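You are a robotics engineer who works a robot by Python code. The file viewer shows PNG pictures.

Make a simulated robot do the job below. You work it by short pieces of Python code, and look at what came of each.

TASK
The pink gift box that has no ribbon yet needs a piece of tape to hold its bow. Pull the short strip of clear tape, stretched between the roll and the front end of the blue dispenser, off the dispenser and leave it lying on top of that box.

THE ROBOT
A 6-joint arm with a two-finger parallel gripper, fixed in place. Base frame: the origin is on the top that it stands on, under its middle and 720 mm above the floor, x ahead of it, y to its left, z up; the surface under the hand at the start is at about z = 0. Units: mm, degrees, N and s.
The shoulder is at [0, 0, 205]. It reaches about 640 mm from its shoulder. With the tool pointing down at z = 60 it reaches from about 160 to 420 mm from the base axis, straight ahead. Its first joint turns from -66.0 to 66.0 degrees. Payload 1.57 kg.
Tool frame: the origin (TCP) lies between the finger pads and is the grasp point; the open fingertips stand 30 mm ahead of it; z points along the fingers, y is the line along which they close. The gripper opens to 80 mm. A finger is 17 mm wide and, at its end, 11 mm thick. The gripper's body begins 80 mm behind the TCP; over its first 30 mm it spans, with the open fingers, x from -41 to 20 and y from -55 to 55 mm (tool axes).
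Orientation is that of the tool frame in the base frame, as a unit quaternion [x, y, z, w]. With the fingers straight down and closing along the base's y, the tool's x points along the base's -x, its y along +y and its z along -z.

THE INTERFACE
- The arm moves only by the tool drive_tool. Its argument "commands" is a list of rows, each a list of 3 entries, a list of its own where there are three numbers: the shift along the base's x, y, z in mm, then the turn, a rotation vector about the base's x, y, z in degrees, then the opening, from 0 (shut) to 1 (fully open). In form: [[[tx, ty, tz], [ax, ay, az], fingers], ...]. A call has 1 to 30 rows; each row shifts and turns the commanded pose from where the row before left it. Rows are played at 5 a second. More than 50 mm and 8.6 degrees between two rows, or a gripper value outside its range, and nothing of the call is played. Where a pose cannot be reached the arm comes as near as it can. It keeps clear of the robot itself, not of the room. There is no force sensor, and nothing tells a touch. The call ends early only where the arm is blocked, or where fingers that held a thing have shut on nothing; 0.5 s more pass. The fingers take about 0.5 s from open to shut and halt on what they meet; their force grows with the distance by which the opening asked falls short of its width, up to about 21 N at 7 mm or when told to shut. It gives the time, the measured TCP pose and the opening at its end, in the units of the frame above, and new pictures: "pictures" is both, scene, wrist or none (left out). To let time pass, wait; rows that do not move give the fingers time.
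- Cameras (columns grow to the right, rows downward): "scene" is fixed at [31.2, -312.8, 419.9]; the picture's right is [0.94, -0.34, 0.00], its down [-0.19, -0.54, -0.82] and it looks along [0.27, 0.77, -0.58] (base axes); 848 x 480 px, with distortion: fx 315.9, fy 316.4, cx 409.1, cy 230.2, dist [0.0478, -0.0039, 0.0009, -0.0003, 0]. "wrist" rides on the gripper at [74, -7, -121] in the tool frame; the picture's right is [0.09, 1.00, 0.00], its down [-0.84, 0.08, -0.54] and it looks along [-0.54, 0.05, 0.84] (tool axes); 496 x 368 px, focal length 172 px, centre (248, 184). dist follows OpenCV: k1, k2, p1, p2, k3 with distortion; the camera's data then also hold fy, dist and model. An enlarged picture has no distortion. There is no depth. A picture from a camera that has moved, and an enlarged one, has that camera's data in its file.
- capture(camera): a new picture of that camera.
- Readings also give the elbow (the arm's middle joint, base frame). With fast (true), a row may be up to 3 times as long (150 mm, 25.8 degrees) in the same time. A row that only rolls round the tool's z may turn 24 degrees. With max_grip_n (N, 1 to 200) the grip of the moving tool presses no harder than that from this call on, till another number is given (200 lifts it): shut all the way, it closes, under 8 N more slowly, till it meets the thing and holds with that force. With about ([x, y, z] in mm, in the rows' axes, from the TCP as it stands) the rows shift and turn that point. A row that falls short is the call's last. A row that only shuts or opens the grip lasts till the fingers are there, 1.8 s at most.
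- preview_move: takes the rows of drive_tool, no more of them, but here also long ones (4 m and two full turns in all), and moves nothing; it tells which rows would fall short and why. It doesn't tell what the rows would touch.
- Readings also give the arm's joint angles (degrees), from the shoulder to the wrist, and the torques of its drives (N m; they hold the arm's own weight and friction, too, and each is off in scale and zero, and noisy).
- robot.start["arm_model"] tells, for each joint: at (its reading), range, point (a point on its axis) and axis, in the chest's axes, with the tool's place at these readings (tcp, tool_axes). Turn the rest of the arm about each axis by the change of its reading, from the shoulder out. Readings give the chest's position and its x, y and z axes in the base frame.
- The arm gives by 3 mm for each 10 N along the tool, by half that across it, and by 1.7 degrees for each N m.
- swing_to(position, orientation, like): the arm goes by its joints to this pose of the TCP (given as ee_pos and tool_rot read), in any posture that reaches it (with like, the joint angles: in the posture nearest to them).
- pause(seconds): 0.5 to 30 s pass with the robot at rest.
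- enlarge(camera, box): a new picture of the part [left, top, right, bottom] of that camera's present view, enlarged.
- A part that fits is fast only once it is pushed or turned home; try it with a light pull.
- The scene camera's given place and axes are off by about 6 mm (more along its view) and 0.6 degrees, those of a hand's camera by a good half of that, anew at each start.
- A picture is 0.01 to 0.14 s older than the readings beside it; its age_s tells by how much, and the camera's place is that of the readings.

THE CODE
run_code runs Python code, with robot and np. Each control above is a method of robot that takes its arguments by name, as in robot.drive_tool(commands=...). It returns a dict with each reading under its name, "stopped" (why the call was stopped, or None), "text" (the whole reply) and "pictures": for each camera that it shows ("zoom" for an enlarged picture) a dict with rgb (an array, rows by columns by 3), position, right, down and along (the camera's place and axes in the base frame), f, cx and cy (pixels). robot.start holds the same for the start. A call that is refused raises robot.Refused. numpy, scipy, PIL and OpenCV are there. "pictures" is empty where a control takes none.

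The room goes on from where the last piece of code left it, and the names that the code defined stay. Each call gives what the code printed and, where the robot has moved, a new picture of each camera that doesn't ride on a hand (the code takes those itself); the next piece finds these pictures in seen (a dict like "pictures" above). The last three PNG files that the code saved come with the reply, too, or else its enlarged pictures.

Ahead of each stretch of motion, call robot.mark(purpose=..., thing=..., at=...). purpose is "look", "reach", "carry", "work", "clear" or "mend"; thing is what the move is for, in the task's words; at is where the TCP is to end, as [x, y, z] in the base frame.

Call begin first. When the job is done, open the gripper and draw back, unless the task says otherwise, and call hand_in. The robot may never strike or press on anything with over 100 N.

Request:
begin()

```text
The code runs in /workdir/runs/start0.
time: 0.0
ee_pos: [257.1, 112.8, 218.8]
tool_rot: [-0.001, 1.0, 0.001, 0.0]
opening: 80.0
joint angles: [-32.0, 15.4, 0.0, 77.1, 0.0, 87.3, 31.9]
joint torques: [-0.1, -4.11, 0.06, -2.39, -0.39, 0.02, 0.04]
elbow: [70.5, 44.5, 417.1]
chest position: [-0.8, -0.5, 203.8]
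chest axes: [[1.0, 0.0, 0.0], [0.0, 1.0, 0.0], [0.0, 0.0, 1.0]]
at 0 s; pictures: scene
```

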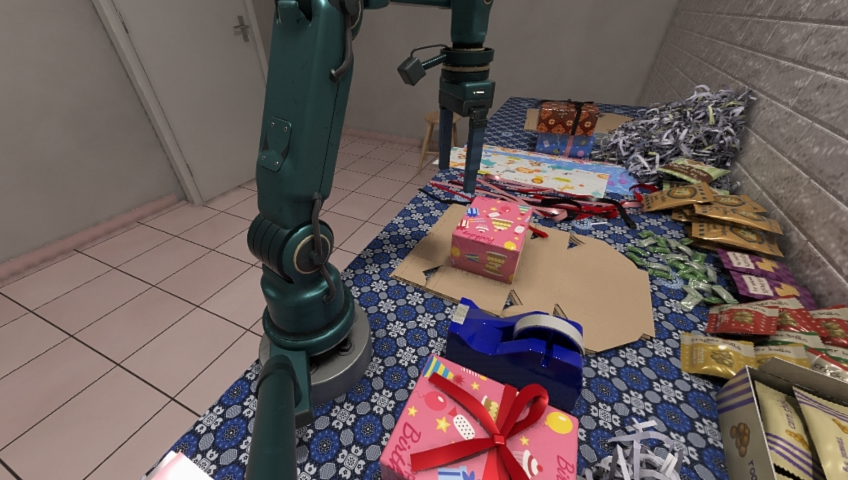

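```python
print(robot.start.keys())
print(robot.start['arm_model'])
print(robot.start['text'])
from PIL import Image
def save(p,name):
    Image.fromarray(p['rgb']).save(name)
r=robot.enlarge(camera='scene',box=[430,270,610,420]); z1=r['pictures']['zoom']; save(z1,'z1.png')
print({k:v for k,v in z1.items() if k!='rgb'}, z1['rgb'].shape)
r=robot.enlarge(camera='scene',box=[420,170,580,300]); z2=r['pictures']['zoom']; save(z2,'z2.png')
r=robot.capture(camera='wrist'); w0=r['pictures']['wrist']; save(w0,'w0.png')
print({k:v for k,v in w0.items() if k!='rgb'})
```

```text
dict_keys(['stopped', 'text', 'time', 'ee_pos', 'tool_rot', 'opening', 'joint angles', 'joint torques', 'elbow', 'chest position', 'chest axes', 'pictures', 'arm_model'])
{'at': [-32.01, 15.45, 0.0, 77.11, 0.02, 87.34, 31.94], 'range': [[-64.0, 64.0], [-84.0, 118.0], [0.0, 0.0], [2.0, 147.0], [-164.0, 164.0], [-115.0, 115.0], [-172.0, 172.0]], 'point': [[0.0, 0.0, -105.0], [0.0, 0.0, 0.0], [15.4, 9.6, 65.6], [70.4, 44.0, 212.4], [123.7, 77.3, 233.1], [256.4, 112.6, 227.2], [256.5, 112.7, 168.2]], 'axis': [[0.0, 0.0, -1.0], [-0.5301, 0.848, 0.0], [0.0, 0.0, 0.0], [-0.5301, 0.848, 0.0], [0.8471, 0.5295, -0.0446], [-0.53, 0.848, 0.0004], [0.0013, 0.0013, -1.0]], 'slides': [False, False, False, False, False, False, False], 'tcp': [256.7, 112.9, 13.2], 'tool_axes': [[-1.0, -0.0012, -0.0013], [-0.0012, 1.0, 0.0013], [0.0013, 0.0013, -1.0]]}
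time: 0.0
ee_pos: [257.1, 112.8, 218.8]
tool_rot: [-0.001, 1.0, 0.001, 0.0]
opening: 80.0
joint angles: [-32.0, 15.4, 0.0, 77.1, 0.0, 87.3, 31.9]
joint torques: [-0.1, -4.11, 0.06, -2.39, -0.39, 0.02, 0.04]
elbow: [70.5, 44.5, 417.1]
chest position: [-0.8, -0.5, 203.8]
chest axes: [[1.0, 0.0, 0.0], [0.0, 1.0, 0.0], [0.0, 0.0, 1.0]]
{'position': array([  31.2, -312.8,  419.9]), 'right': array([ 0.9416, -0.3367,  0.    ]), 'down': array([-0.1948, -0.5448, -0.8156]), 'along': array([ 0.2746,  0.768 , -0.5786]), 'f': 1033.5, 'cx': 67.5, 'cy': -127.4, 'age_s': 0.037} (482, 848, 3)
{'position': array([182.9, 106.2, 338.4]), 'right': array([-0.093 ,  0.9956,  0.0012]), 'down': array([0.8352, 0.0773, 0.5445]), 'along': array([ 0.542 ,  0.0517, -0.8387]), 'f': 171.7, 'cx': 248.0, 'cy': 184.0, 'age_s': 0.045}
at 0 s; pictures: z1.png, z2.png, w0.png
```

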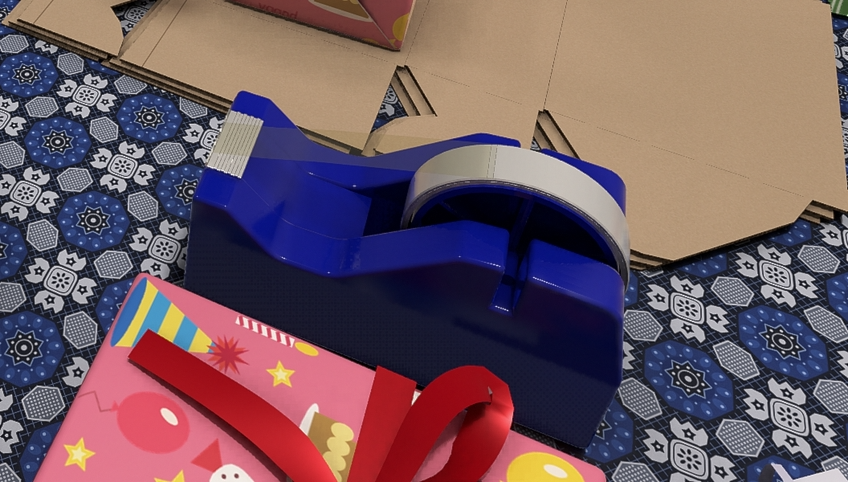

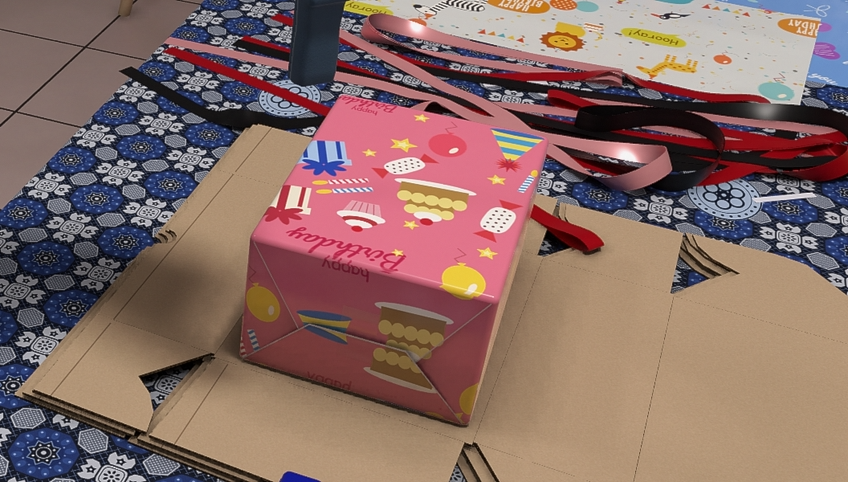

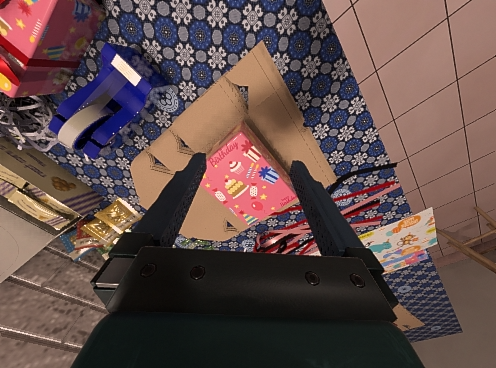

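```python
r=robot.enlarge(camera='scene',box=[440,285,560,353]); z3=r['pictures']['zoom']; save(z3,'z3.png')
print({k:v for k,v in z3.items() if k!='rgb'}, z3['rgb'].shape)
r=robot.enlarge(camera='wrist',box=[40,35,180,165]); z4=r['pictures']['zoom']; save(z4,'z4.png')
print({k:v for k,v in z4.items() if k!='rgb'}, z4['rgb'].shape)
r=robot.enlarge(camera='wrist',box=[180,110,320,235]); z5=r['pictures']['zoom']; save(z5,'z5.png')
print({k:v for k,v in z5.items() if k!='rgb'}, z5['rgb'].shape)
print({k:v for k,v in z2.items() if k!='rgb'}, z2['rgb'].shape)
```

```text
{'position': array([  31.2, -312.8,  419.9]), 'right': array([ 0.9416, -0.3367,  0.    ]), 'down': array([-0.1948, -0.5448, -0.8156]), 'along': array([ 0.2746,  0.768 , -0.5786]), 'f': 2252.0, 'cx': -217.2, 'cy': -385.2, 'age_s': 0.037} (482, 848, 3)
{'position': array([182.9, 106.2, 338.4]), 'right': array([-0.093 ,  0.9956,  0.0012]), 'down': array([0.8352, 0.0773, 0.5445]), 'along': array([ 0.542 ,  0.0517, -0.8387]), 'f': 485.9, 'cx': 638.6, 'cy': 421.8, 'age_s': 0.045} (368, 496, 3)
{'position': array([182.9, 106.2, 338.4]), 'right': array([-0.093 ,  0.9956,  0.0012]), 'down': array([0.8352, 0.0773, 0.5445]), 'along': array([ 0.542 ,  0.0517, -0.8387]), 'f': 505.3, 'cx': 242.1, 'cy': 217.9, 'age_s': 0.045} (368, 496, 3)
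{'position': array([  31.2, -312.8,  419.9]), 'right': array([ 0.9416, -0.3367,  0.    ]), 'down': array([-0.1948, -0.5448, -0.8156]), 'along': array([ 0.2746,  0.768 , -0.5786]), 'f': 1175.5, 'cx': 89.8, 'cy': 223.3, 'age_s': 0.037} (482, 848, 3)
at 0 s; pictures: z3.png, z4.png, z5.png
```

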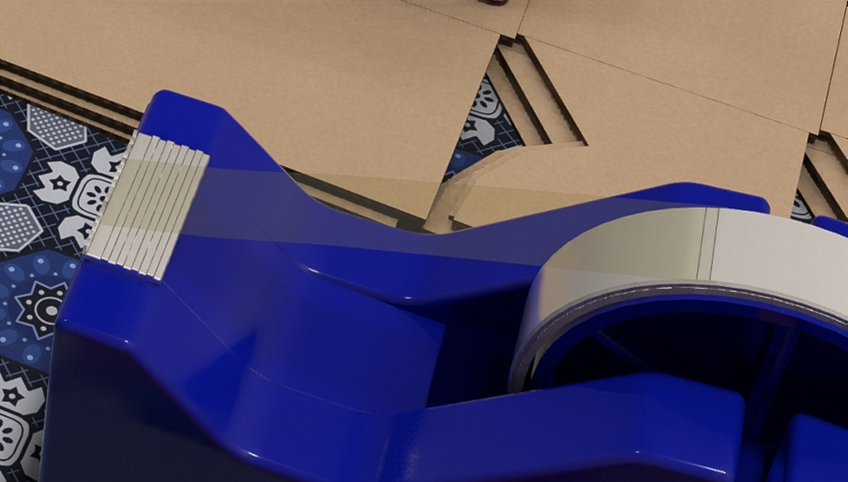

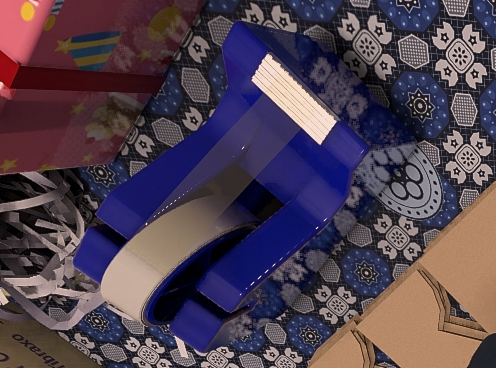

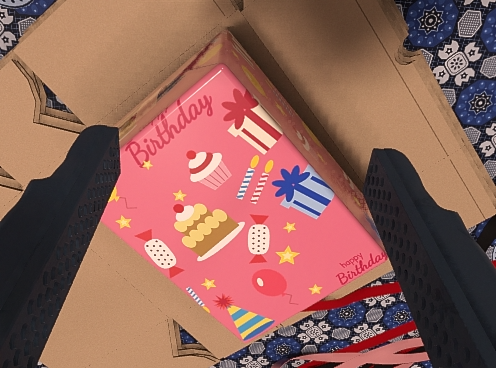

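```python
def ray(p,u,v):
    d=p['along']+p['right']*(u-p['cx'])/p['f']+p['down']*(v-p['cy'])/p['f']
    return np.array(p['position'],float), d/np.linalg.norm(d)
def tri(*obs):
    A=np.zeros((3,3));b=np.zeros(3);R=[]
    for p,u,v in obs:
        o,d=ray(p,u,v);M=np.eye(3)-np.outer(d,d);A+=M;b+=M@o;R.append((o,M))
    x=np.linalg.solve(A,b)
    return x.round(1),[round(float(np.linalg.norm(M@(x-o))),1) for o,M in R]
def onz(p,u,v,z):
    o,d=ray(p,u,v);return (o+d*(z-o[2])/d[2]).round(1)
def proj(p,X):
    d=np.array(X,float)-p['position'];z=d@p['along']
    return np.array([p['cx']+p['f']*(d@p['right'])/z,p['cy']+p['f']*(d@p['down'])/z])
for n,a,b in [('A',(137,131),(337,122)),('B',(210,154),(320,144)),('C',(161,281),(251,79)),('D',(85,256),(268,54))]:
    print(n,tri((z3,*a),(z4,*b)))
print('box',tri((z2,251,237),(z5,222,64)), tri((z2,548,138),(z5,249,343)))
print('cherry',tri((z2,358,227),(z5,191,155)),tri((z2,425,221),(z5,179,208)),tri((z2,447,145),(z5,267,283)))
print('boxbottom',tri((z2,240,358),(z5,226,28)))
r=robot.enlarge(camera='wrist',box=[62,48,150,130]); z6=r['pictures']['zoom']; 
Image.fromarray(z6['rgb']).resize((992,736),Image.LANCZOS).save('z6.png')
r=robot.enlarge(camera='scene',box=[440,290,590,420]); z7=r['pictures']['zoom']; save(z7,'z7.png')
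```

```text
A (array([204.7, -38.1,  63.9]), [2.2, 2.2])
B (array([215.3, -48.8,  64.1]), [2.7, 2.7])
C (array([191.3, -73.6,  64.1]), [2.6, 2.6])
D (array([180.8, -62.9,  63.6]), [2.2, 2.2])
box (array([261.1, 102.4,  78.5]), [2.8, 2.8]) (array([467.2, 138. ,  72.7]), [1.5, 1.5])
cherry (array([313.1,  88.8,  80.7]), [2.8, 2.8]) (array([348.9,  83.1,  79.7]), [2.1, 2.1]) (array([402.9, 143.6,  78.4]), [1.4, 1.4])
boxbottom (array([261.1, 102.3,  -0.8]), [3.2, 3.2])
at 0 s; pictures: z6.png, z7.png
```

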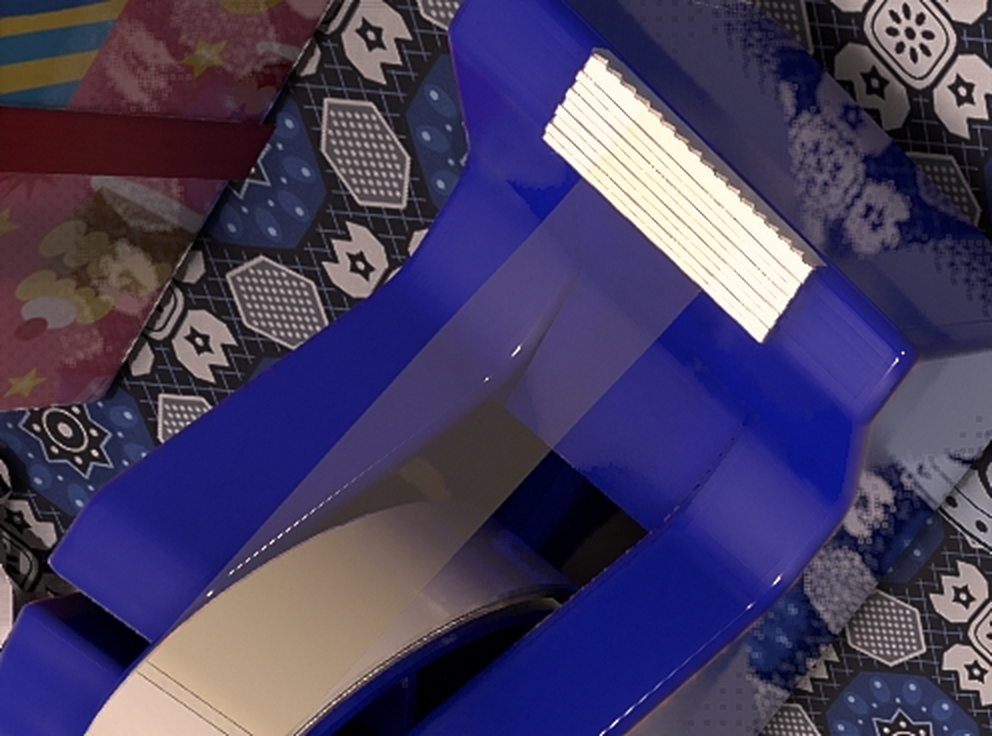

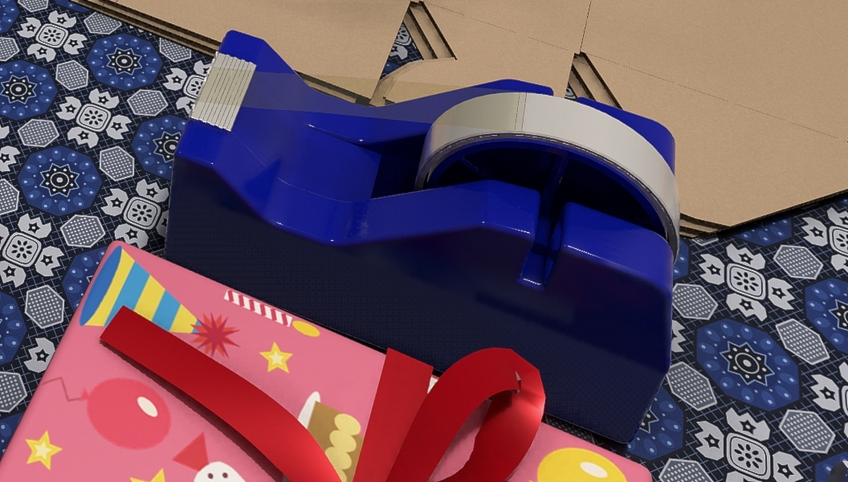

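```python
print({k:v for k,v in z6.items() if k!='rgb'})
def h(u,v): return ((u+.5)/2-.5,(v+.5)/2-.5)
pairs={'A':((137,131),(817,265)),'B':((210,154),(765,342)),'C':((161,281),(544,133)),'D':((85,256),(597,50)),
'stripnear_cut':((179,233),(585,180)),'stripfar_cut':((205,167),(701,291)),'rollnear':((698,280),(146,660)),
'slot_far':((445,322),(648,529)),'wall_near_peak':((745,395),(155,640))}
for n,(a,b) in pairs.items(): print(n,tri((z3,*a),(z6,*h(*b))))
r=robot.enlarge(camera='scene',box=[445,295,505,335]); z8=r['pictures']['zoom']; save(z8,'z8.png')
r=robot.enlarge(camera='scene',box=[495,298,555,338]); z9=r['pictures']['zoom']; save(z9,'z9.png')
r=robot.enlarge(camera='wrist',box=[45,85,125,160]); z10=r['pictures']['zoom']; 
Image.fromarray(z10['rgb']).resize((992,736),Image.LANCZOS).save('z10.png')
```

```text
{'position': array([182.9, 106.2, 338.4]), 'right': array([-0.093 ,  0.9956,  0.0012]), 'down': array([0.8352, 0.0773, 0.5445]), 'along': array([ 0.542 ,  0.0517, -0.8387]), 'f': 770.4, 'cx': 885.3, 'cy': 610.3, 'age_s': 0.045}
A (array([204.4, -37.9,  63.7]), [2.6, 2.6])
B (array([215.6, -48.5,  63.7]), [2.7, 2.7])
C (array([191.3, -73.4,  63.9]), [2.7, 2.7])
D (array([180.5, -62.8,  63.5]), [2.6, 2.6])
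stripnear_cut (array([197.2, -67.1,  68. ]), [3.5, 3.5])
stripfar_cut (array([209.9, -54.2,  68. ]), [3.5, 3.5])
rollnear (array([ 261.9, -130. ,  101.1]), [2.2, 2.2])
slot_far (array([249.4, -88.1,  43.3]), [2.7, 2.7])
wall_near_peak (array([ 264.6, -143.6,   85. ]), [3.0, 3.0])
at 0 s; pictures: z8.png, z9.png, z10.png
```

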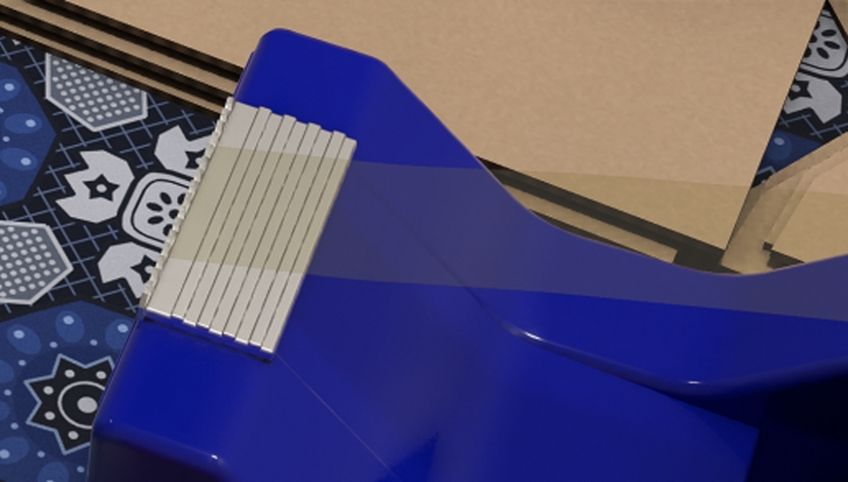

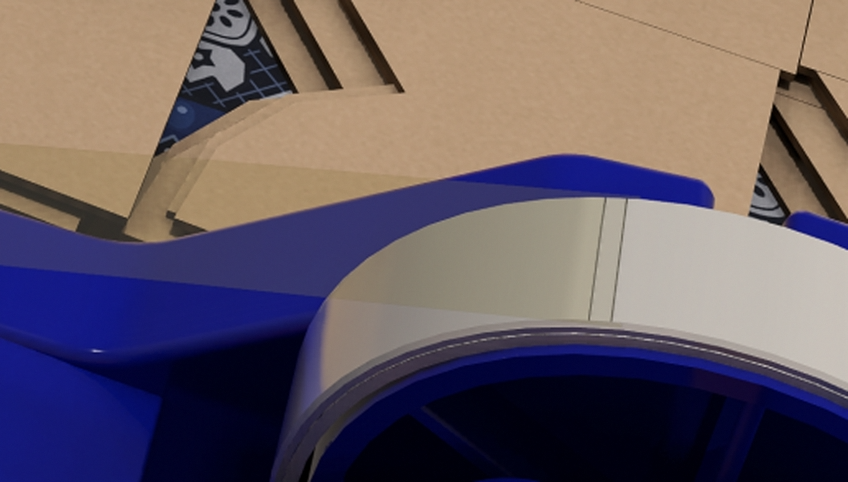

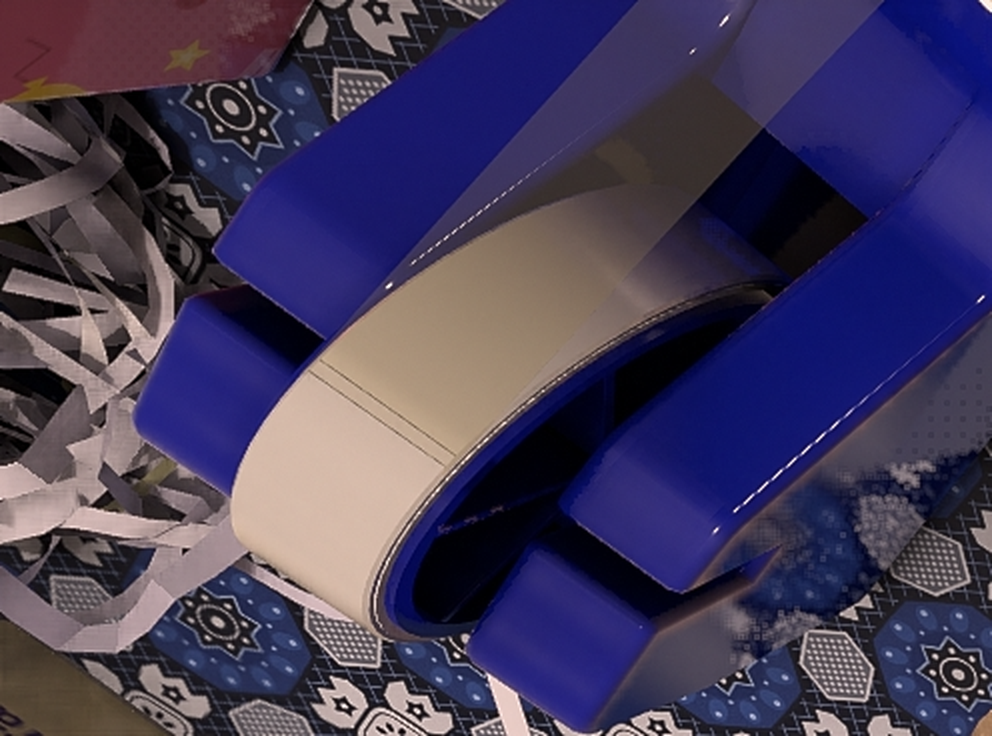

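```python
r=robot.enlarge(camera='scene',box=[400,100,520,200]); z11=r['pictures']['zoom']; save(z11,'z11.png')
r=robot.enlarge(camera='wrist',box=[130,130,370,270]); z12=r['pictures']['zoom']; 
Image.fromarray(z12['rgb']).resize((992,736),Image.LANCZOS).save('z12.png')
from scipy.spatial.transform import Rotation as Rot
P0=np.array(robot.start['ee_pos']);R0=Rot.from_quat(robot.start['tool_rot'])
for y in (-40,40):
  for x in (-8.5,8.5):
    X=P0+R0.apply([x,y,30]); print(x,y,proj(z11,X).round(1),(proj(z12,X)*2).round(1))
print(tri((z9,590,320),(z10,*h(320,360))),tri((z9,605,197),(z10,*h(456,456))))
print(tri((z9,611,321),(z10,*h(310,371))),tri((z9,627,199),(z10,*h(447,466))))
print(r.keys())
```

```text
-8.5 -40 [460.4 418.9] [315.1 239. ]
8.5 -40 [412.9 427.4] [312.  172.1]
-8.5 40 [354.3 321.1] [646.5 265.6]
8.5 40 [311.2 327.8] [662.2 201.9]
(array([ 262. , -129.9,  101.1]), [2.1, 2.1]) (array([ 273.9, -117.3,  100.9]), [2.1, 2.1])
(array([ 263.3, -131.2,  101.9]), [2.1, 2.1]) (array([ 275.3, -118.7,  101.5]), [2.1, 2.1])
dict_keys(['stopped', 'text', '2.07 times; it has an f, cx and cy of its own', 'pictures'])
at 0 s; pictures: z11.png, z12.png
```

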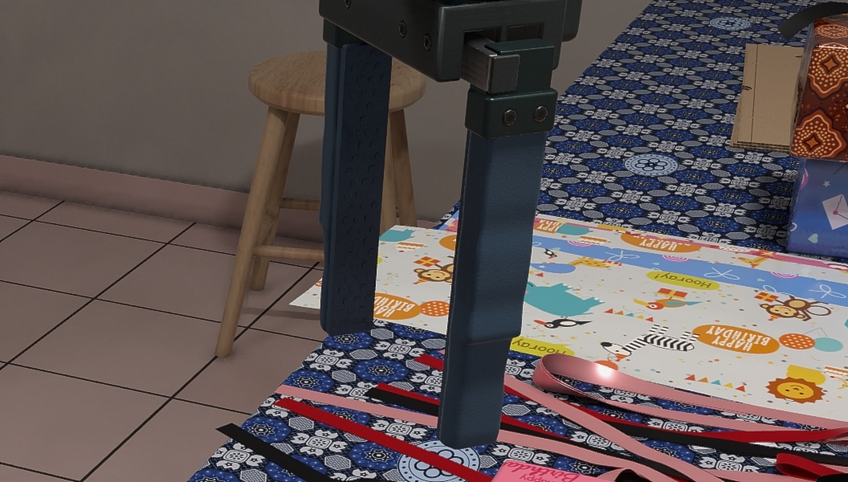

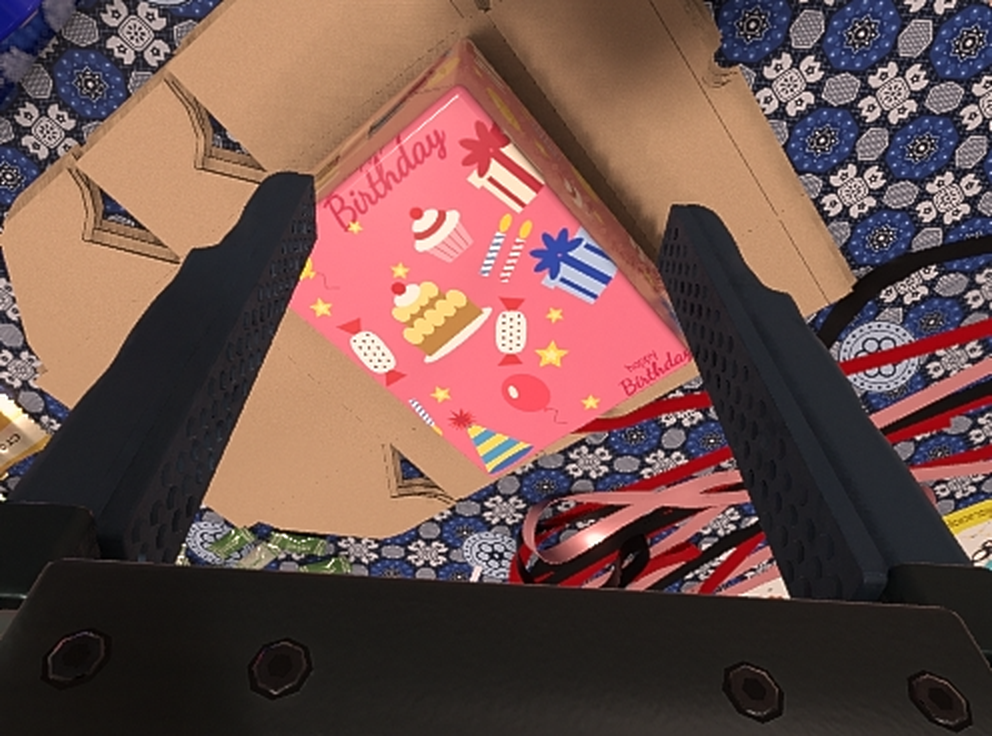

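```python
from scipy.optimize import least_squares
def tag(p,cam,R=None):
    p['cam']=cam;p['Rt']=R;return p
for p in (z1,z2,z3,z7,z8,z9,z11): tag(p,'s')
for p in (z4,z5,z6,z10,z12,w0): tag(p,'w',R0)
def corr(p,th):
    t=th[0:6] if p['cam']=='s' else th[6:12]
    M=np.array([p['right'],p['down'],p['along']]).T
    M2=M@Rot.from_rotvec(np.radians(t[3:6])).as_matrix()
    return dict(position=p['position']+M@t[0:3],right=M2[:,0],down=M2[:,1],along=M2[:,2],f=p['f'],cx=p['cx'],cy=p['cy'])
pts={
'A':[(z3,137,131),(z6,*h(817,265))],'B':[(z3,210,154),(z6,*h(765,342))],'C':[(z3,161,279),(z6,*h(544,133))],'D':[(z3,85,254),(z6,*h(597,50))],
'r1':[(z9,590,320),(z10,*h(320,360))],'r2':[(z9,605,197),(z10,*h(456,456))],'r3':[(z9,611,321),(z10,*h(310,371))],'r4':[(z9,627,199),(z10,*h(447,466))],
'slot':[(z3,445,322),(z6,*h(648,529))],
'box1':[(z2,251,237),(z5,222,64)],'ch1':[(z2,358,227),(z5,191,155)],'ch2':[(z2,425,221),(z5,179,208)],'bal':[(z2,447,145),(z5,267,283)],
'star1':[(z2,403,145),(z5,288,255)],'star2':[(z2,370,153),(z5,290,227)],'star3':[(z2,421,118),(z5,316,290)],'star4':[(z2,497,180),(z5,208,284)],'star5':[(z2,487,253),(z5,124,222)],'star6':[(z2,411,225),(z5,179,196)],
'bb':[(z2,240,358),(z5,226,28)],
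'cb1':[(z2,139,375),(z12,*h(490,8))][:0] or None,
'cb2':[(z2,683,233),(z12,*h(392,497))][:0] or None,
}
pts={k:v for k,v in pts.items() if v}
known=[(z11,331,335,P0+R0.apply([8.5,40.5,30])),(z11,372,330,P0+R0.apply([-8.5,40.5,30])),
(z11,447,448,P0+R0.apply([8.5,-51,29.5])),(z11,497,441,P0+R0.apply([-8.5,-51,29.5])),
(z12,*h(313,175),P0+R0.apply([8.5,-40.5,30])),(z12,*h(317,241),P0+R0.apply([-8.5,-40.5,30])),
(z12,*h(671,204),P0+R0.apply([8.5,40.5,30])),(z12,*h(657,266),P0+R0.apply([-8.5,40.5,30]))]
sig=np.array([4,4,7,.45,.45,.45,2.2,2.2,3.5,.25,.25,.25])
def BA(pts,known,verbose=True):
    names=list(pts)
    X0=np.array([tri(*pts[n])[0] for n in names])
    def res(v):
        th=v[:12];X=v[12:].reshape(-1,3);out=list(th/sig);cache={}
        def C(p):
            if id(p) not in cache: cache[id(p)]=corr(p,th)
            return cache[id(p)]
        for n,x in zip(names,X):
            for p,u,vv in pts[n]: out+=list((proj(C(p),x)-[u,vv])/(1.5 if p['cam']=='s' else 1.0))
        for p,u,vv,x in known: out+=list((proj(C(p),x)-[u,vv])/(3 if p['cam']=='s' else 1.5))
        return np.array(out)
    s=least_squares(res,np.r_[np.zeros(12),X0.ravel()])
    th=s.x[:12];X=dict(zip(names,s.x[12:].reshape(-1,3)))
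    cov=np.linalg.inv(s.jac.T@s.jac);sd=np.sqrt(np.diag(cov))
    if verbose:
        print('th',th.round(2),'cost',s.cost)
        for i,n in enumerate(names): print(n,X[n].round(1),sd[12+3*i:15+3*i].round(1))
    return th,X
th,X=BA(pts,known)
F=(X['A']+X['D'])/2;E=(X['r1']+X['r2'])/2
d=E-F;print(F,E,np.linalg.norm(d),np.degrees(np.arctan2(d[1],d[0])),np.degrees(np.arcsin(d[2]/np.linalg.norm(d))),np.linalg.norm(X['r1']-X['r2']))
zb=np.mean([X[k][2] for k in X if k.startswith('star')])
cs=[onz(corr(z2,th),u,v,zb) for u,v in [(251,237),(498,303),(548,138),(341,94)]];print(cs,np.mean(cs,0))
```

```text
th [-2.6   0.83  1.84  0.4  -0.37 -0.04 -0.76 -0.29  0.94  0.05 -0.13 -0.02] cost 4.8183627209143465
A [201.5 -35.6  67.7] [0.8 1.2 1.4]
B [212.6 -46.   67.7] [0.8 1.2 1.4]
C [188.8 -70.6  67.9] [0.9 1.4 1.4]
D [178.1 -60.2  67.5] [0.9 1.3 1.4]
r1 [ 258.7 -126.2  104.1] [0.9 1.7 1.3]
r2 [ 270.3 -113.7  104.1] [0.9 1.6 1.2]
r3 [ 260.  -127.5  104.9] [1.  1.7 1.3]
r4 [ 271.7 -115.   104.7] [0.9 1.6 1.2]
slot [245.9 -85.   47.8] [1.  1.5 1.5]
box1 [256.2 102.   85. ] [0.8 0.7 1.5]
ch1 [306.6  88.6  87.6] [1.  0.7 1.5]
ch2 [341.3  82.9  87.1] [1.2 0.8 1.5]
bal [392.1 140.7  87.8] [1.8 1.1 1.9]
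star1 [370.9 151.3  85.5] [1.6 1.1 1.9]
star2 [349.4 149.5  86. ] [1.5 1.1 1.8]
star3 [396.9 173.6  85.8] [2.  1.4 2.1]
star4 [397.4 103.   86.9] [1.7 1.  1.7]
star5 [354.6  50.5  86.6] [1.3 0.9 1.5]
star6 [333.4  82.7  86.7] [1.2 0.8 1.5]
bb [256.2 101.8   7. ] [1.  0.9 2.1]
[189.79767601 -47.87979721  67.59685416] [ 264.47981877 -119.93523541  104.11912755] 110.01493114931378 -43.974475305050724 19.388730648077093 17.10536333192873
[array([255.2, 100.4,  86.3]), array([337.3,  17.2,  86.3]), array([449.4, 130.3,  86.3]), array([367.4, 212.7,  86.3])] [352.325 115.15   86.3  ]
at 0 s; pictures: none, as the robot has not moved
```

```python
def frame(head,tilt):
    a=np.radians(head);t=np.radians(tilt)
    u=np.array([np.cos(a),np.sin(a),0]);w=np.array([-np.sin(a),np.cos(a),0])
    z=np.sin(t)*u-np.cos(t)*np.array([0,0,1.]);x=np.cross(w,z)
    return Rot.from_matrix(np.array([x,w,z]).T)
cur=dict(P=P0.copy(),R=R0,g=1.0)
def rows_to(P,R,g,n,ctrl=None):
    P=np.array(P,float);rows=[];pp=cur['P'];rv=(R*cur['R'].inv()).as_rotvec();sp=0
    cp=[cur['P']]+[np.array(c,float) for c in (ctrl or [])]+[P]
    for i in range(1,n+1):
        s=.5-.5*np.cos(np.pi*i/n)
        q=cp
        while len(q)>1: q=[(1-s)*a+s*b for a,b in zip(q[:-1],q[1:])]
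        p=q[0]
        rows.append([(p-pp).tolist(),np.degrees(rv*(s-sp)).tolist(),float(cur['g']+(g-cur['g'])*s)]);pp=p;sp=s
    return rows
def show(r):
    print({k:r[k] for k in ('stopped','time','ee_pos','tool_rot','opening','joint angles','joint torques')})
def go(P,R,g,n,ctrl=None,**kw):
    rows=rows_to(P,R,g,n,ctrl)
    r=robot.drive_tool(commands=rows,**kw);cur.update(P=np.array(P,float),R=R,g=g);show(r);return r
Cs=(F+E)/2;Rg=frame(-44,19.4);zt=Rg.apply([0,0,1])
Pg=Cs-22*zt;Ppre=Pg-40*zt
print(Pg,Ppre)
pv=robot.preview_move(commands=rows_to(Ppre,Rg,.5,13,ctrl=[Ppre-45*zt]));print(pv['text'])
pv=robot.preview_move(commands=rows_to(Pg,Rg,.5,13));print(pv['text'])
```

```text
[221.8821395  -78.83126908 106.60888933] [212.32467061 -69.60172865 144.33779565]
every row is in reach
every row is in reach
at 0 s; pictures: scene
```

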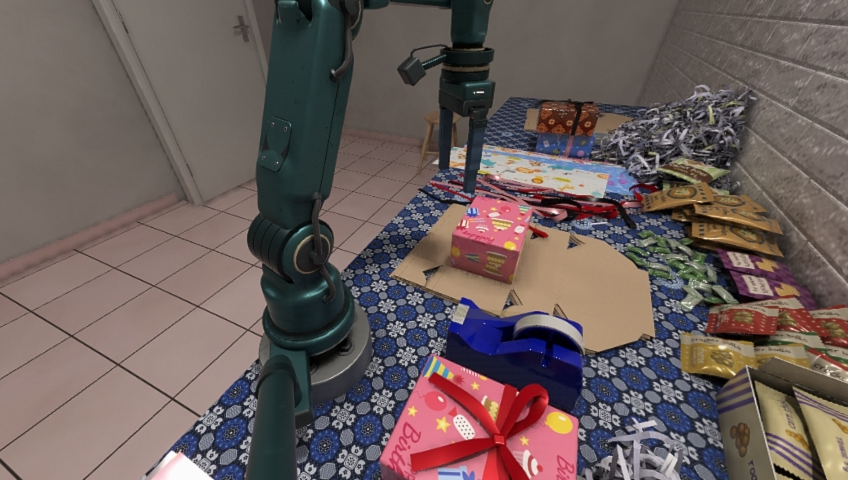

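```python
robot.mark(purpose='reach',thing='strip of clear tape',at=Pg.round(1).tolist())
r=go(Ppre,Rg,.5,13,ctrl=[Ppre-45*zt],pictures='both')
P1=np.array(r['ee_pos']);R1=Rot.from_quat(r['tool_rot']);o1=r['opening']
w1=tag(r['pictures']['wrist'],'w');Image.fromarray(w1['rgb']).resize((992,736),Image.LANCZOS).save('w1.png')
y1=tag(robot.enlarge(camera='wrist',box=[170,95,326,235])['pictures']['zoom'],'w');Image.fromarray(y1['rgb']).resize((992,736),Image.LANCZOS).save('y1.png')
y2=tag(robot.enlarge(camera='scene',box=[430,260,570,355])['pictures']['zoom'],'s');save(y2,'y2.png')
for n in ['A','B','C','D','r1','r2','r3','r4']: print(n,(proj(corr(y1,th),X[n])*2+.5).round(1))
for y in (-1,1):
  for x in (-8.5,8.5):
    print(x,y,proj(corr(y2,th),P1+R1.apply([x,y*o1/2-(11 if y<0 else 0),30])).round(1),(proj(corr(y1,th),P1+R1.apply([x,y*o1/2,30]))*2+.5).round(1))
```

```text
{'stopped': None, 'time': 3.4, 'ee_pos': [210.4, -70.4, 143.3], 'tool_rot': [0.37, 0.914, -0.061, 0.155], 'opening': 39.0, 'joint angles': [-6.2, -11.0, 0.0, 138.5, -22.2, 42.0, 65.5], 'joint torques': [-0.06, -1.88, 0.04, -2.41, -0.46, -0.12, 0.01]}
A [625.5  25.1]
B [611.3 102.5]
C [435.8  86.4]
D [439.2   7. ]
r1 [449.2 507.5]
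r2 [518.3 511.5]
r3 [448.9 514.2]
r4 [517.6 518.1]
-8.5 -1 [373.5 284.3] [389.1 390.9]
8.5 -1 [303.5 277.7] [391.6 306.7]
-8.5 1 [418.1 143.7] [594.4 407.7]
8.5 1 [353.4 140.5] [608.5 325.4]
at 3 s; pictures: scene, w1.png, y1.png, y2.png
```

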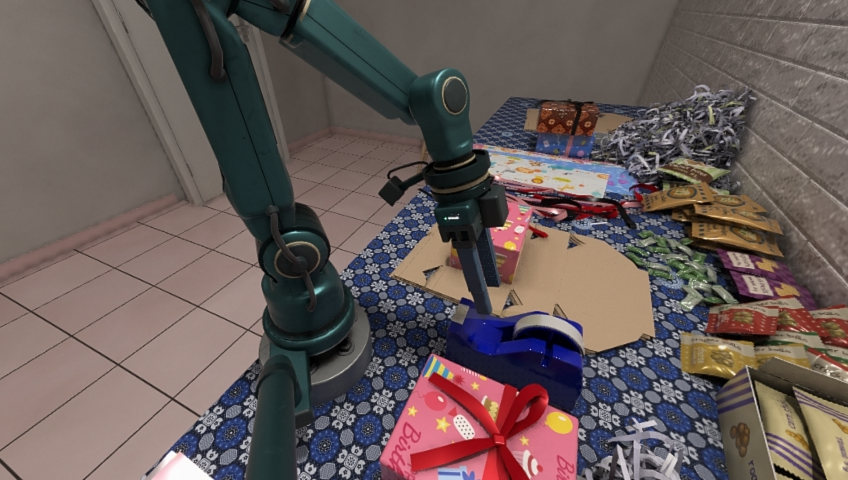

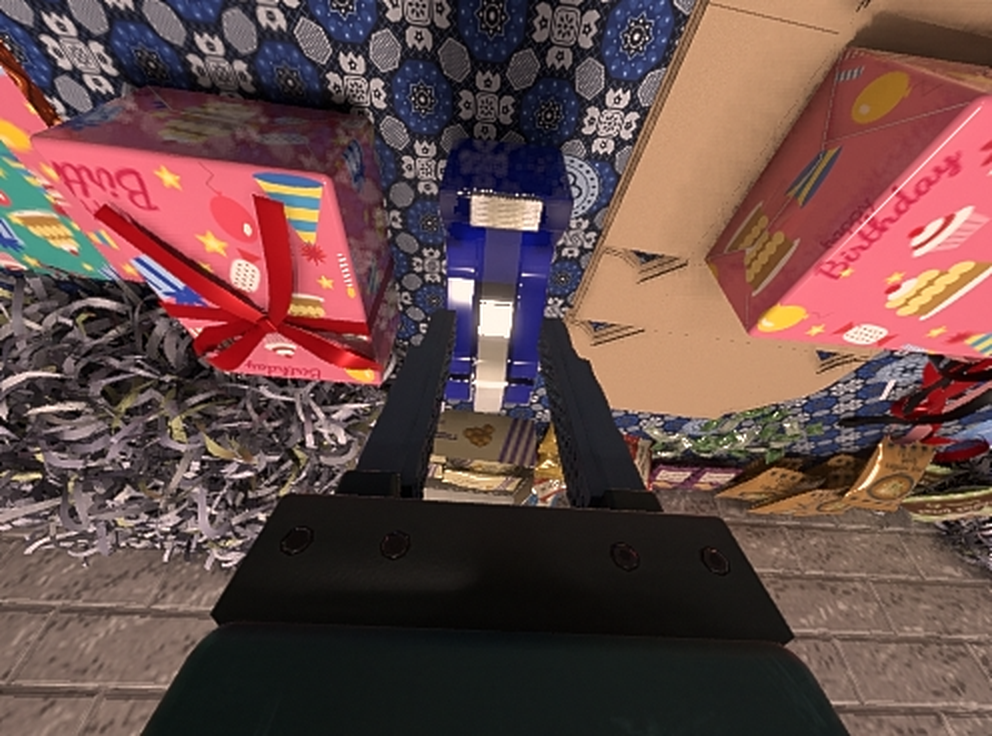

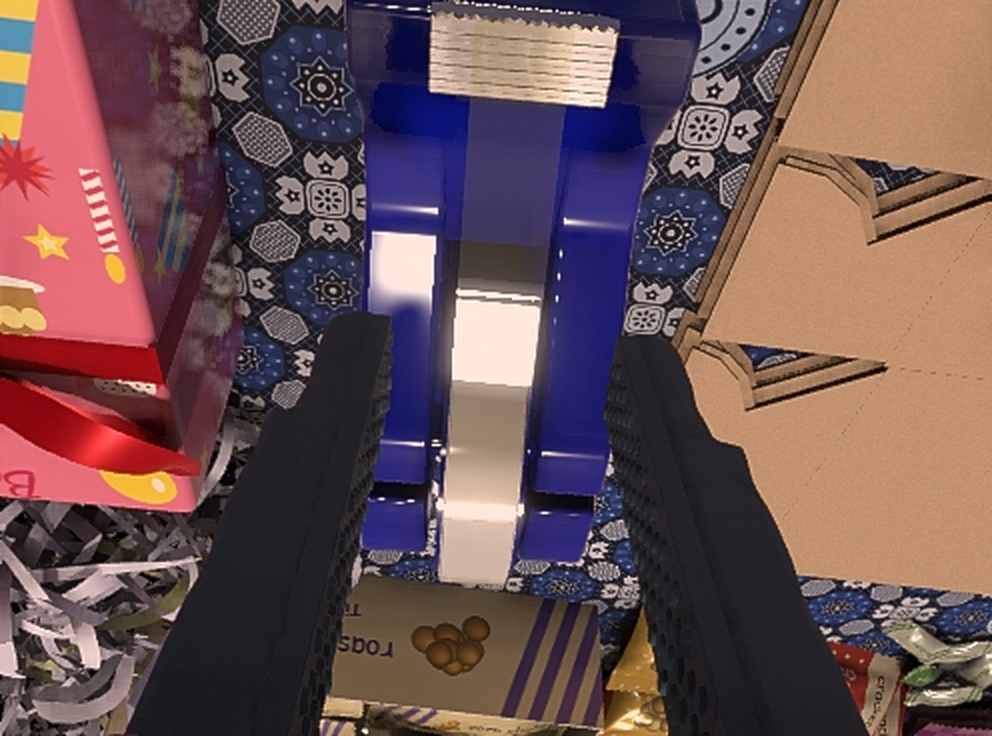

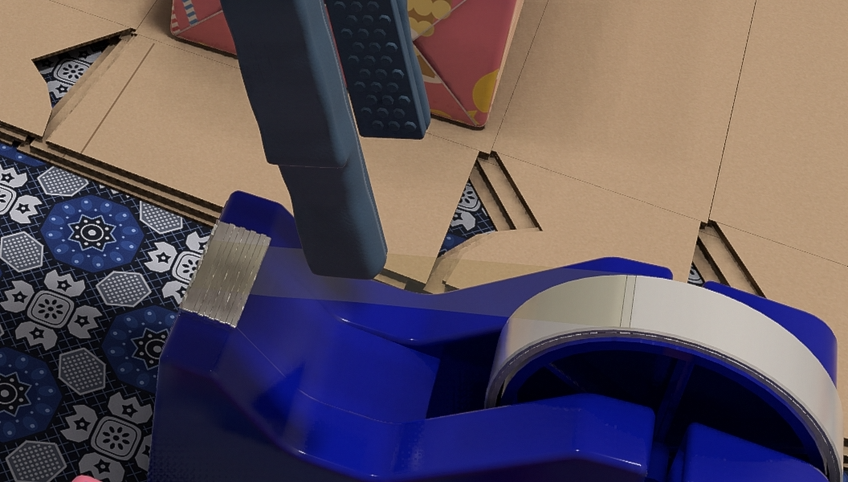

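```python
for p,P,R in ((w0,P0,R0),(z12,P0,R0),(w1,P1,R1),(y1,P1,R1)):
    print(R.inv().apply(p['position']-P).round(2),R.inv().apply(p['right']).round(4),R.inv().apply(p['along']).round(4))
print(np.degrees((R1*Rg.inv()).as_rotvec()))
y3=tag(robot.enlarge(camera='wrist',box=[205,140,295,207])['pictures']['zoom'],'w');Image.fromarray(y3['rgb']).resize((992,736),Image.LANCZOS).save('y3.png')
y4=tag(robot.enlarge(camera='wrist',box=[207,88,297,155])['pictures']['zoom'],'w');Image.fromarray(y4['rgb']).resize((992,736),Image.LANCZOS).save('y4.png')
```

```text
[  74.21   -6.21 -119.61] [9.100e-02 9.958e-01 8.000e-04] [-0.5421  0.0489  0.8388]
[  74.21   -6.21 -119.61] [9.100e-02 9.958e-01 8.000e-04] [-0.5421  0.0489  0.8388]
[  73.59   -5.32 -121.32] [0.0913 0.9959 0.0018] [-0.5427  0.0482  0.8385]
[  73.59   -5.32 -121.32] [0.0913 0.9959 0.0018] [-0.5427  0.0482  0.8385]
[ 0.28730371  0.03411336 -0.04633337]
at 3 s; pictures: y3.png, y4.png
```

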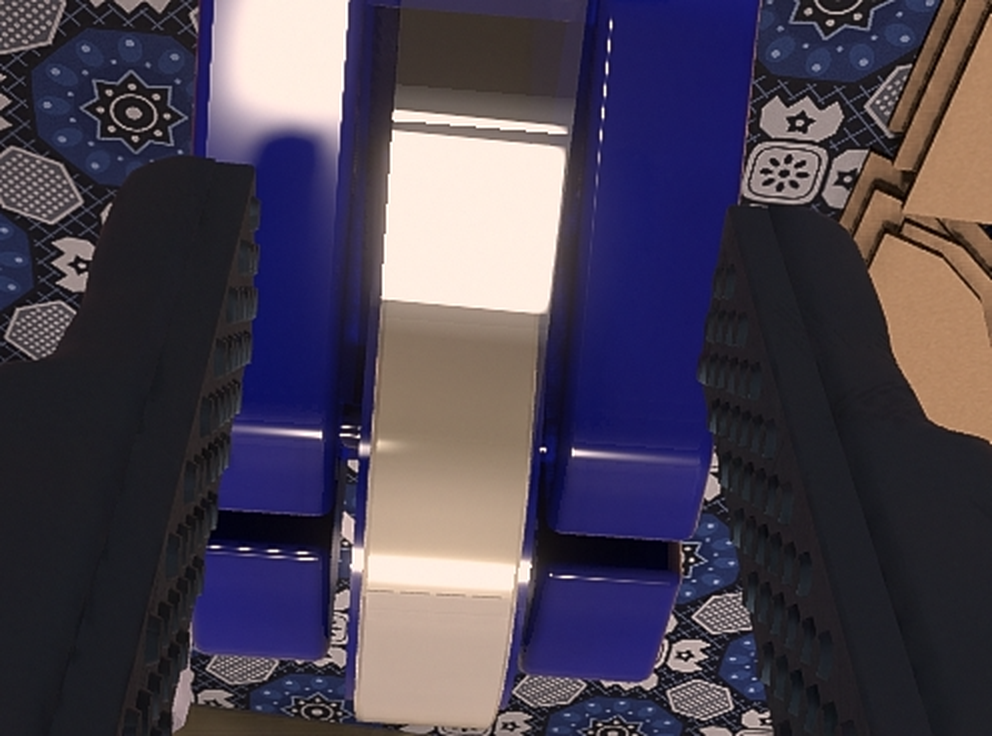

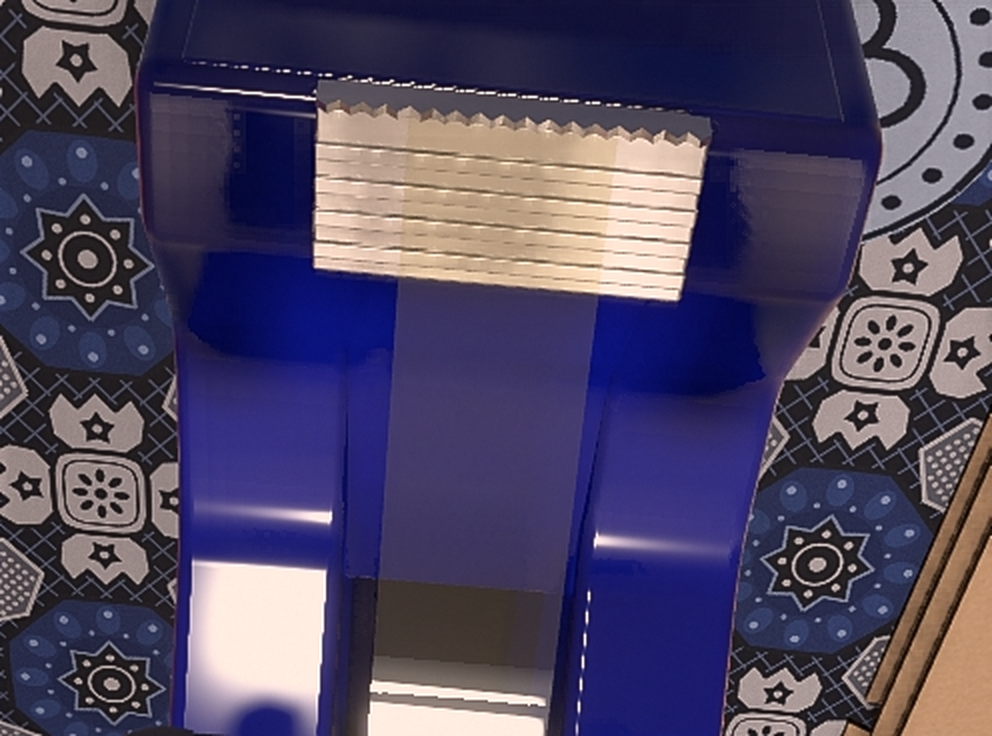

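```python
def intool(p):
    rr=np.array([.0912,.9958,.0013]);al=np.array([-.5424,.0485,.8387]);dn=np.cross(al,rr)
    q=dict(p);q.update(position=np.array([74,-6.6,-121.]),right=rr,down=dn,along=al,cam='w');return corr(q,th)
print('tips',onz(intool(y3),*h(255,165),30),onz(intool(y3),*h(730,206),30))
print('tips0',onz(intool(z12),*h(313,175),30),onz(intool(z12),*h(671,204),30))
for zz in (60,62,64):
  print(zz,[onz(intool(p),*h(u,v),zz) for p,u,v in [(y4,408,118),(y4,614,140),(y3,383,298),(y3,547,314),(y3,367,590),(y3,514,598)]])
for n in X: 
    if n in 'ABCD' or n[0]=='r': print(n,R1.inv().apply(X[n]-P1).round(1),Rg.inv().apply(X[n]-Ppre).round(1))
# scene camera: fingertips vs strip, in tool frame on known y planes
def onplane_y(p,u,v,P,R,y):
    o,d=ray(corr(p,th),u,v);o=R.inv().apply(o-P);d=R.inv().apply(d);return (o+d*(y-o[1])/d[1]).round(1)
print([onplane_y(y2,u,v,P1,R1,y) for u,v,y in [(361,136,20.5),(423,139,20.5),(313,275,-31),(377,279,-31),(249,294,-9.5),(622,326,-9.5),(268,246,8.5),(627,275,8.5)]])
```

```text
tips [  7.4 -20.7  30. ] [ 7.3 20.4 30. ]
tips0 [  7.2 -41.6  30. ] [ 7.6 40.5 30. ]
60 [array([52.8, -9.9, 60. ]), array([52.7,  8. , 60. ]), array([-19.9,  -9.3,  60. ]), array([-20.2,   8.4,  60. ]), array([-58.7,  -8.7,  60. ]), array([-58.2,   8.7,  60. ])]
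62 [array([52.5, -9.9, 62. ]), array([52.4,  8.2, 62. ]), array([-20.9,  -9.3,  62. ]), array([-21.3,   8.6,  62. ]), array([-60.1,  -8.7,  62. ]), array([-59.7,   8.9,  62. ])]
64 [array([ 52.3, -10. ,  64. ]), array([52.2,  8.3, 64. ]), array([-22. ,  -9.3,  64. ]), array([-22.3,   8.7,  64. ]), array([-61.6,  -8.7,  64. ]), array([-61.1,   9.1,  64. ])]
A [53.7 18.6 61.4] [55.1 17.  61.8]
B [39.4 18.8 66.4] [40.8 17.1 66.9]
C [ 39.3 -15.5  66.1] [ 40.7 -17.1  66.7]
D [ 53.6 -15.4  61.6] [ 55.  -17.   62.2]
r1 [-56.6  -6.7  61.1] [-55.2  -8.5  62.1]
r2 [-56.2  10.4  61.1] [-54.8   8.6  62. ]
r3 [-58.6  -6.6  61. ] [-57.2  -8.5  61.9]
r4 [-58.3  10.5  61.2] [-56.9   8.6  62.1]
[array([ 6.5, 20.5, 29.2]), array([-9.7, 20.5, 29.2]), array([  5.6, -31. ,  28.3]), array([ -9.9, -31. ,  27.6]), array([35.8, -9.5, 59.8]), array([-57.5,  -9.5,  57.8]), array([35.7,  8.5, 59.7]), array([-56.6,   8.5,  59.2])]
at 3 s; pictures: none, as the robot has not moved
```

```python
Rg2=frame(-43.7,19.4)
Pg=Ppre+Rg.apply([-1,-.3,39])
robot.mark(purpose='reach',thing='strip of clear tape',at=Pg.round(1).tolist())
r=go(Pg,Rg2,.4,6)
P2=np.array(r['ee_pos']);R2=Rot.from_quat(r['tool_rot'])
def wz(box,name):
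    p=tag(robot.enlarge(camera='wrist',box=box)['pictures']['zoom'],'w');Image.fromarray(p['rgb']).resize((992,736),Image.LANCZOS).save(name);return p
def sz(box,name):
    p=tag(robot.enlarge(camera='scene',box=box)['pictures']['zoom'],'s');save(p,name);return p
a1=wz([160,95,336,235],'a1.png');a2=sz([430,275,570,370],'a2.png')
```

```text
{'stopped': None, 'time': 4.9, 'ee_pos': [220.0, -79.5, 108.4], 'tool_rot': [0.366, 0.915, -0.065, 0.157], 'opening': 33.0, 'joint angles': [-1.8, -2.7, 0.0, 143.6, -30.1, 28.6, 70.7], 'joint torques': [0.4, -1.92, 0.02, -1.85, -0.42, -0.16, 0.07]}
at 5 s; pictures: scene, a1.png, a2.png
```

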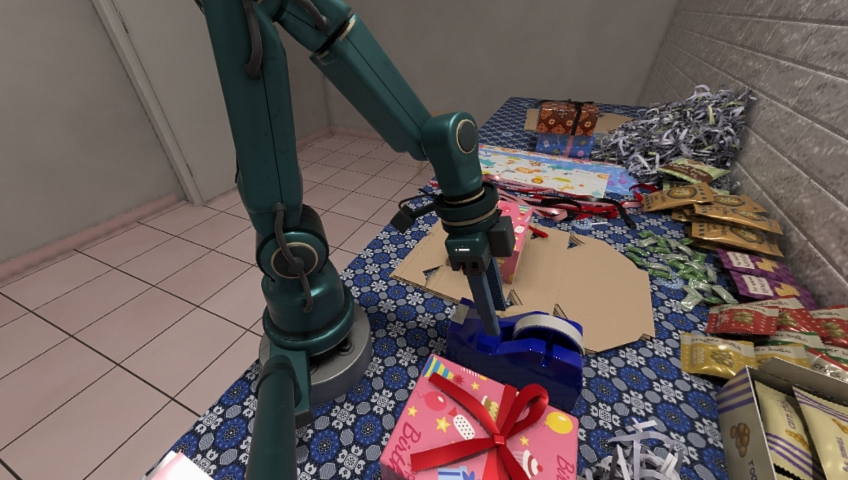

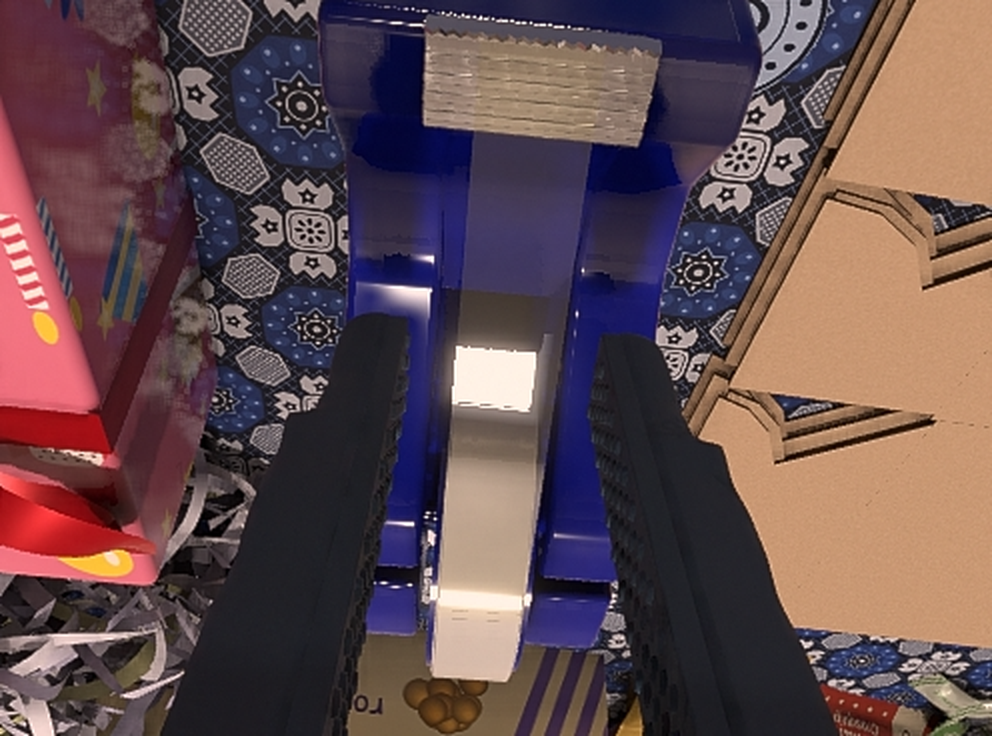

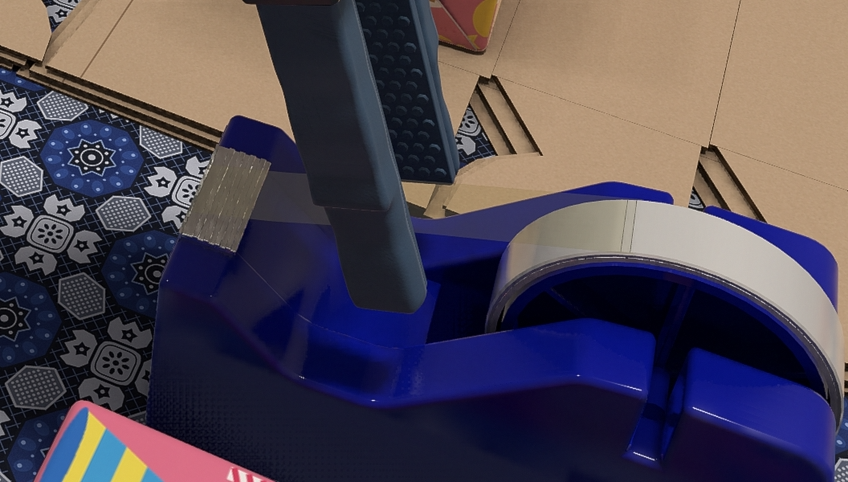

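```python
print([onplane_y(a2,u,v,P2,R2,y) for u,v,y in [(402,181,17),(451,184,17),(355,308,-28),(418,313,-28),(251,218,-9),(622,251,-9),(270,171,9),(627,200,9)]])
print(onz(intool(a1),*h(408,318),30),onz(intool(a1),*h(606,334),30),[onz(intool(a1),*h(u,v),23) for u,v in [(472,135),(589,146),(452,400),(549,410)]])
```

```text
[array([ 3.3, 17. , 30.3]), array([-9.8, 17. , 30.1]), array([  5.6, -28. ,  30.2]), array([-10.2, -28. ,  29.4]), array([36.4, -9. , 22. ]), array([-55.9,  -9. ,  22. ]), array([36.3,  9. , 22.3]), array([-55.1,   9. ,  23.2])]
[  7.2 -17.7  30. ] [ 7.4 18.  30. ] [array([41.2, -8.6, 23. ]), array([41.3,  9.4, 23. ]), array([-4.9, -8.7, 23. ]), array([-5.3,  8.9, 23. ])]
at 5 s; pictures: none, as the robot has not moved
```

```python
r=robot.drive_tool(commands=[[[0,0,0],[0,0,0],0]],max_grip_n=8);cur['g']=0;show(r)
a3=wz([160,95,336,235],'a3.png');a4=sz([430,275,570,370],'a4.png')
```

```text
{'stopped': None, 'time': 6.3, 'ee_pos': [220.2, -79.4, 108.3], 'tool_rot': [0.366, 0.915, -0.065, 0.157], 'opening': 17.7, 'joint angles': [-1.8, -2.6, 0.0, 143.7, -30.2, 28.5, 70.8], 'joint torques': [-0.33, -2.22, 0.04, -2.28, -0.37, -0.14, 0.07]}
at 6 s; pictures: scene, a3.png, a4.png
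```

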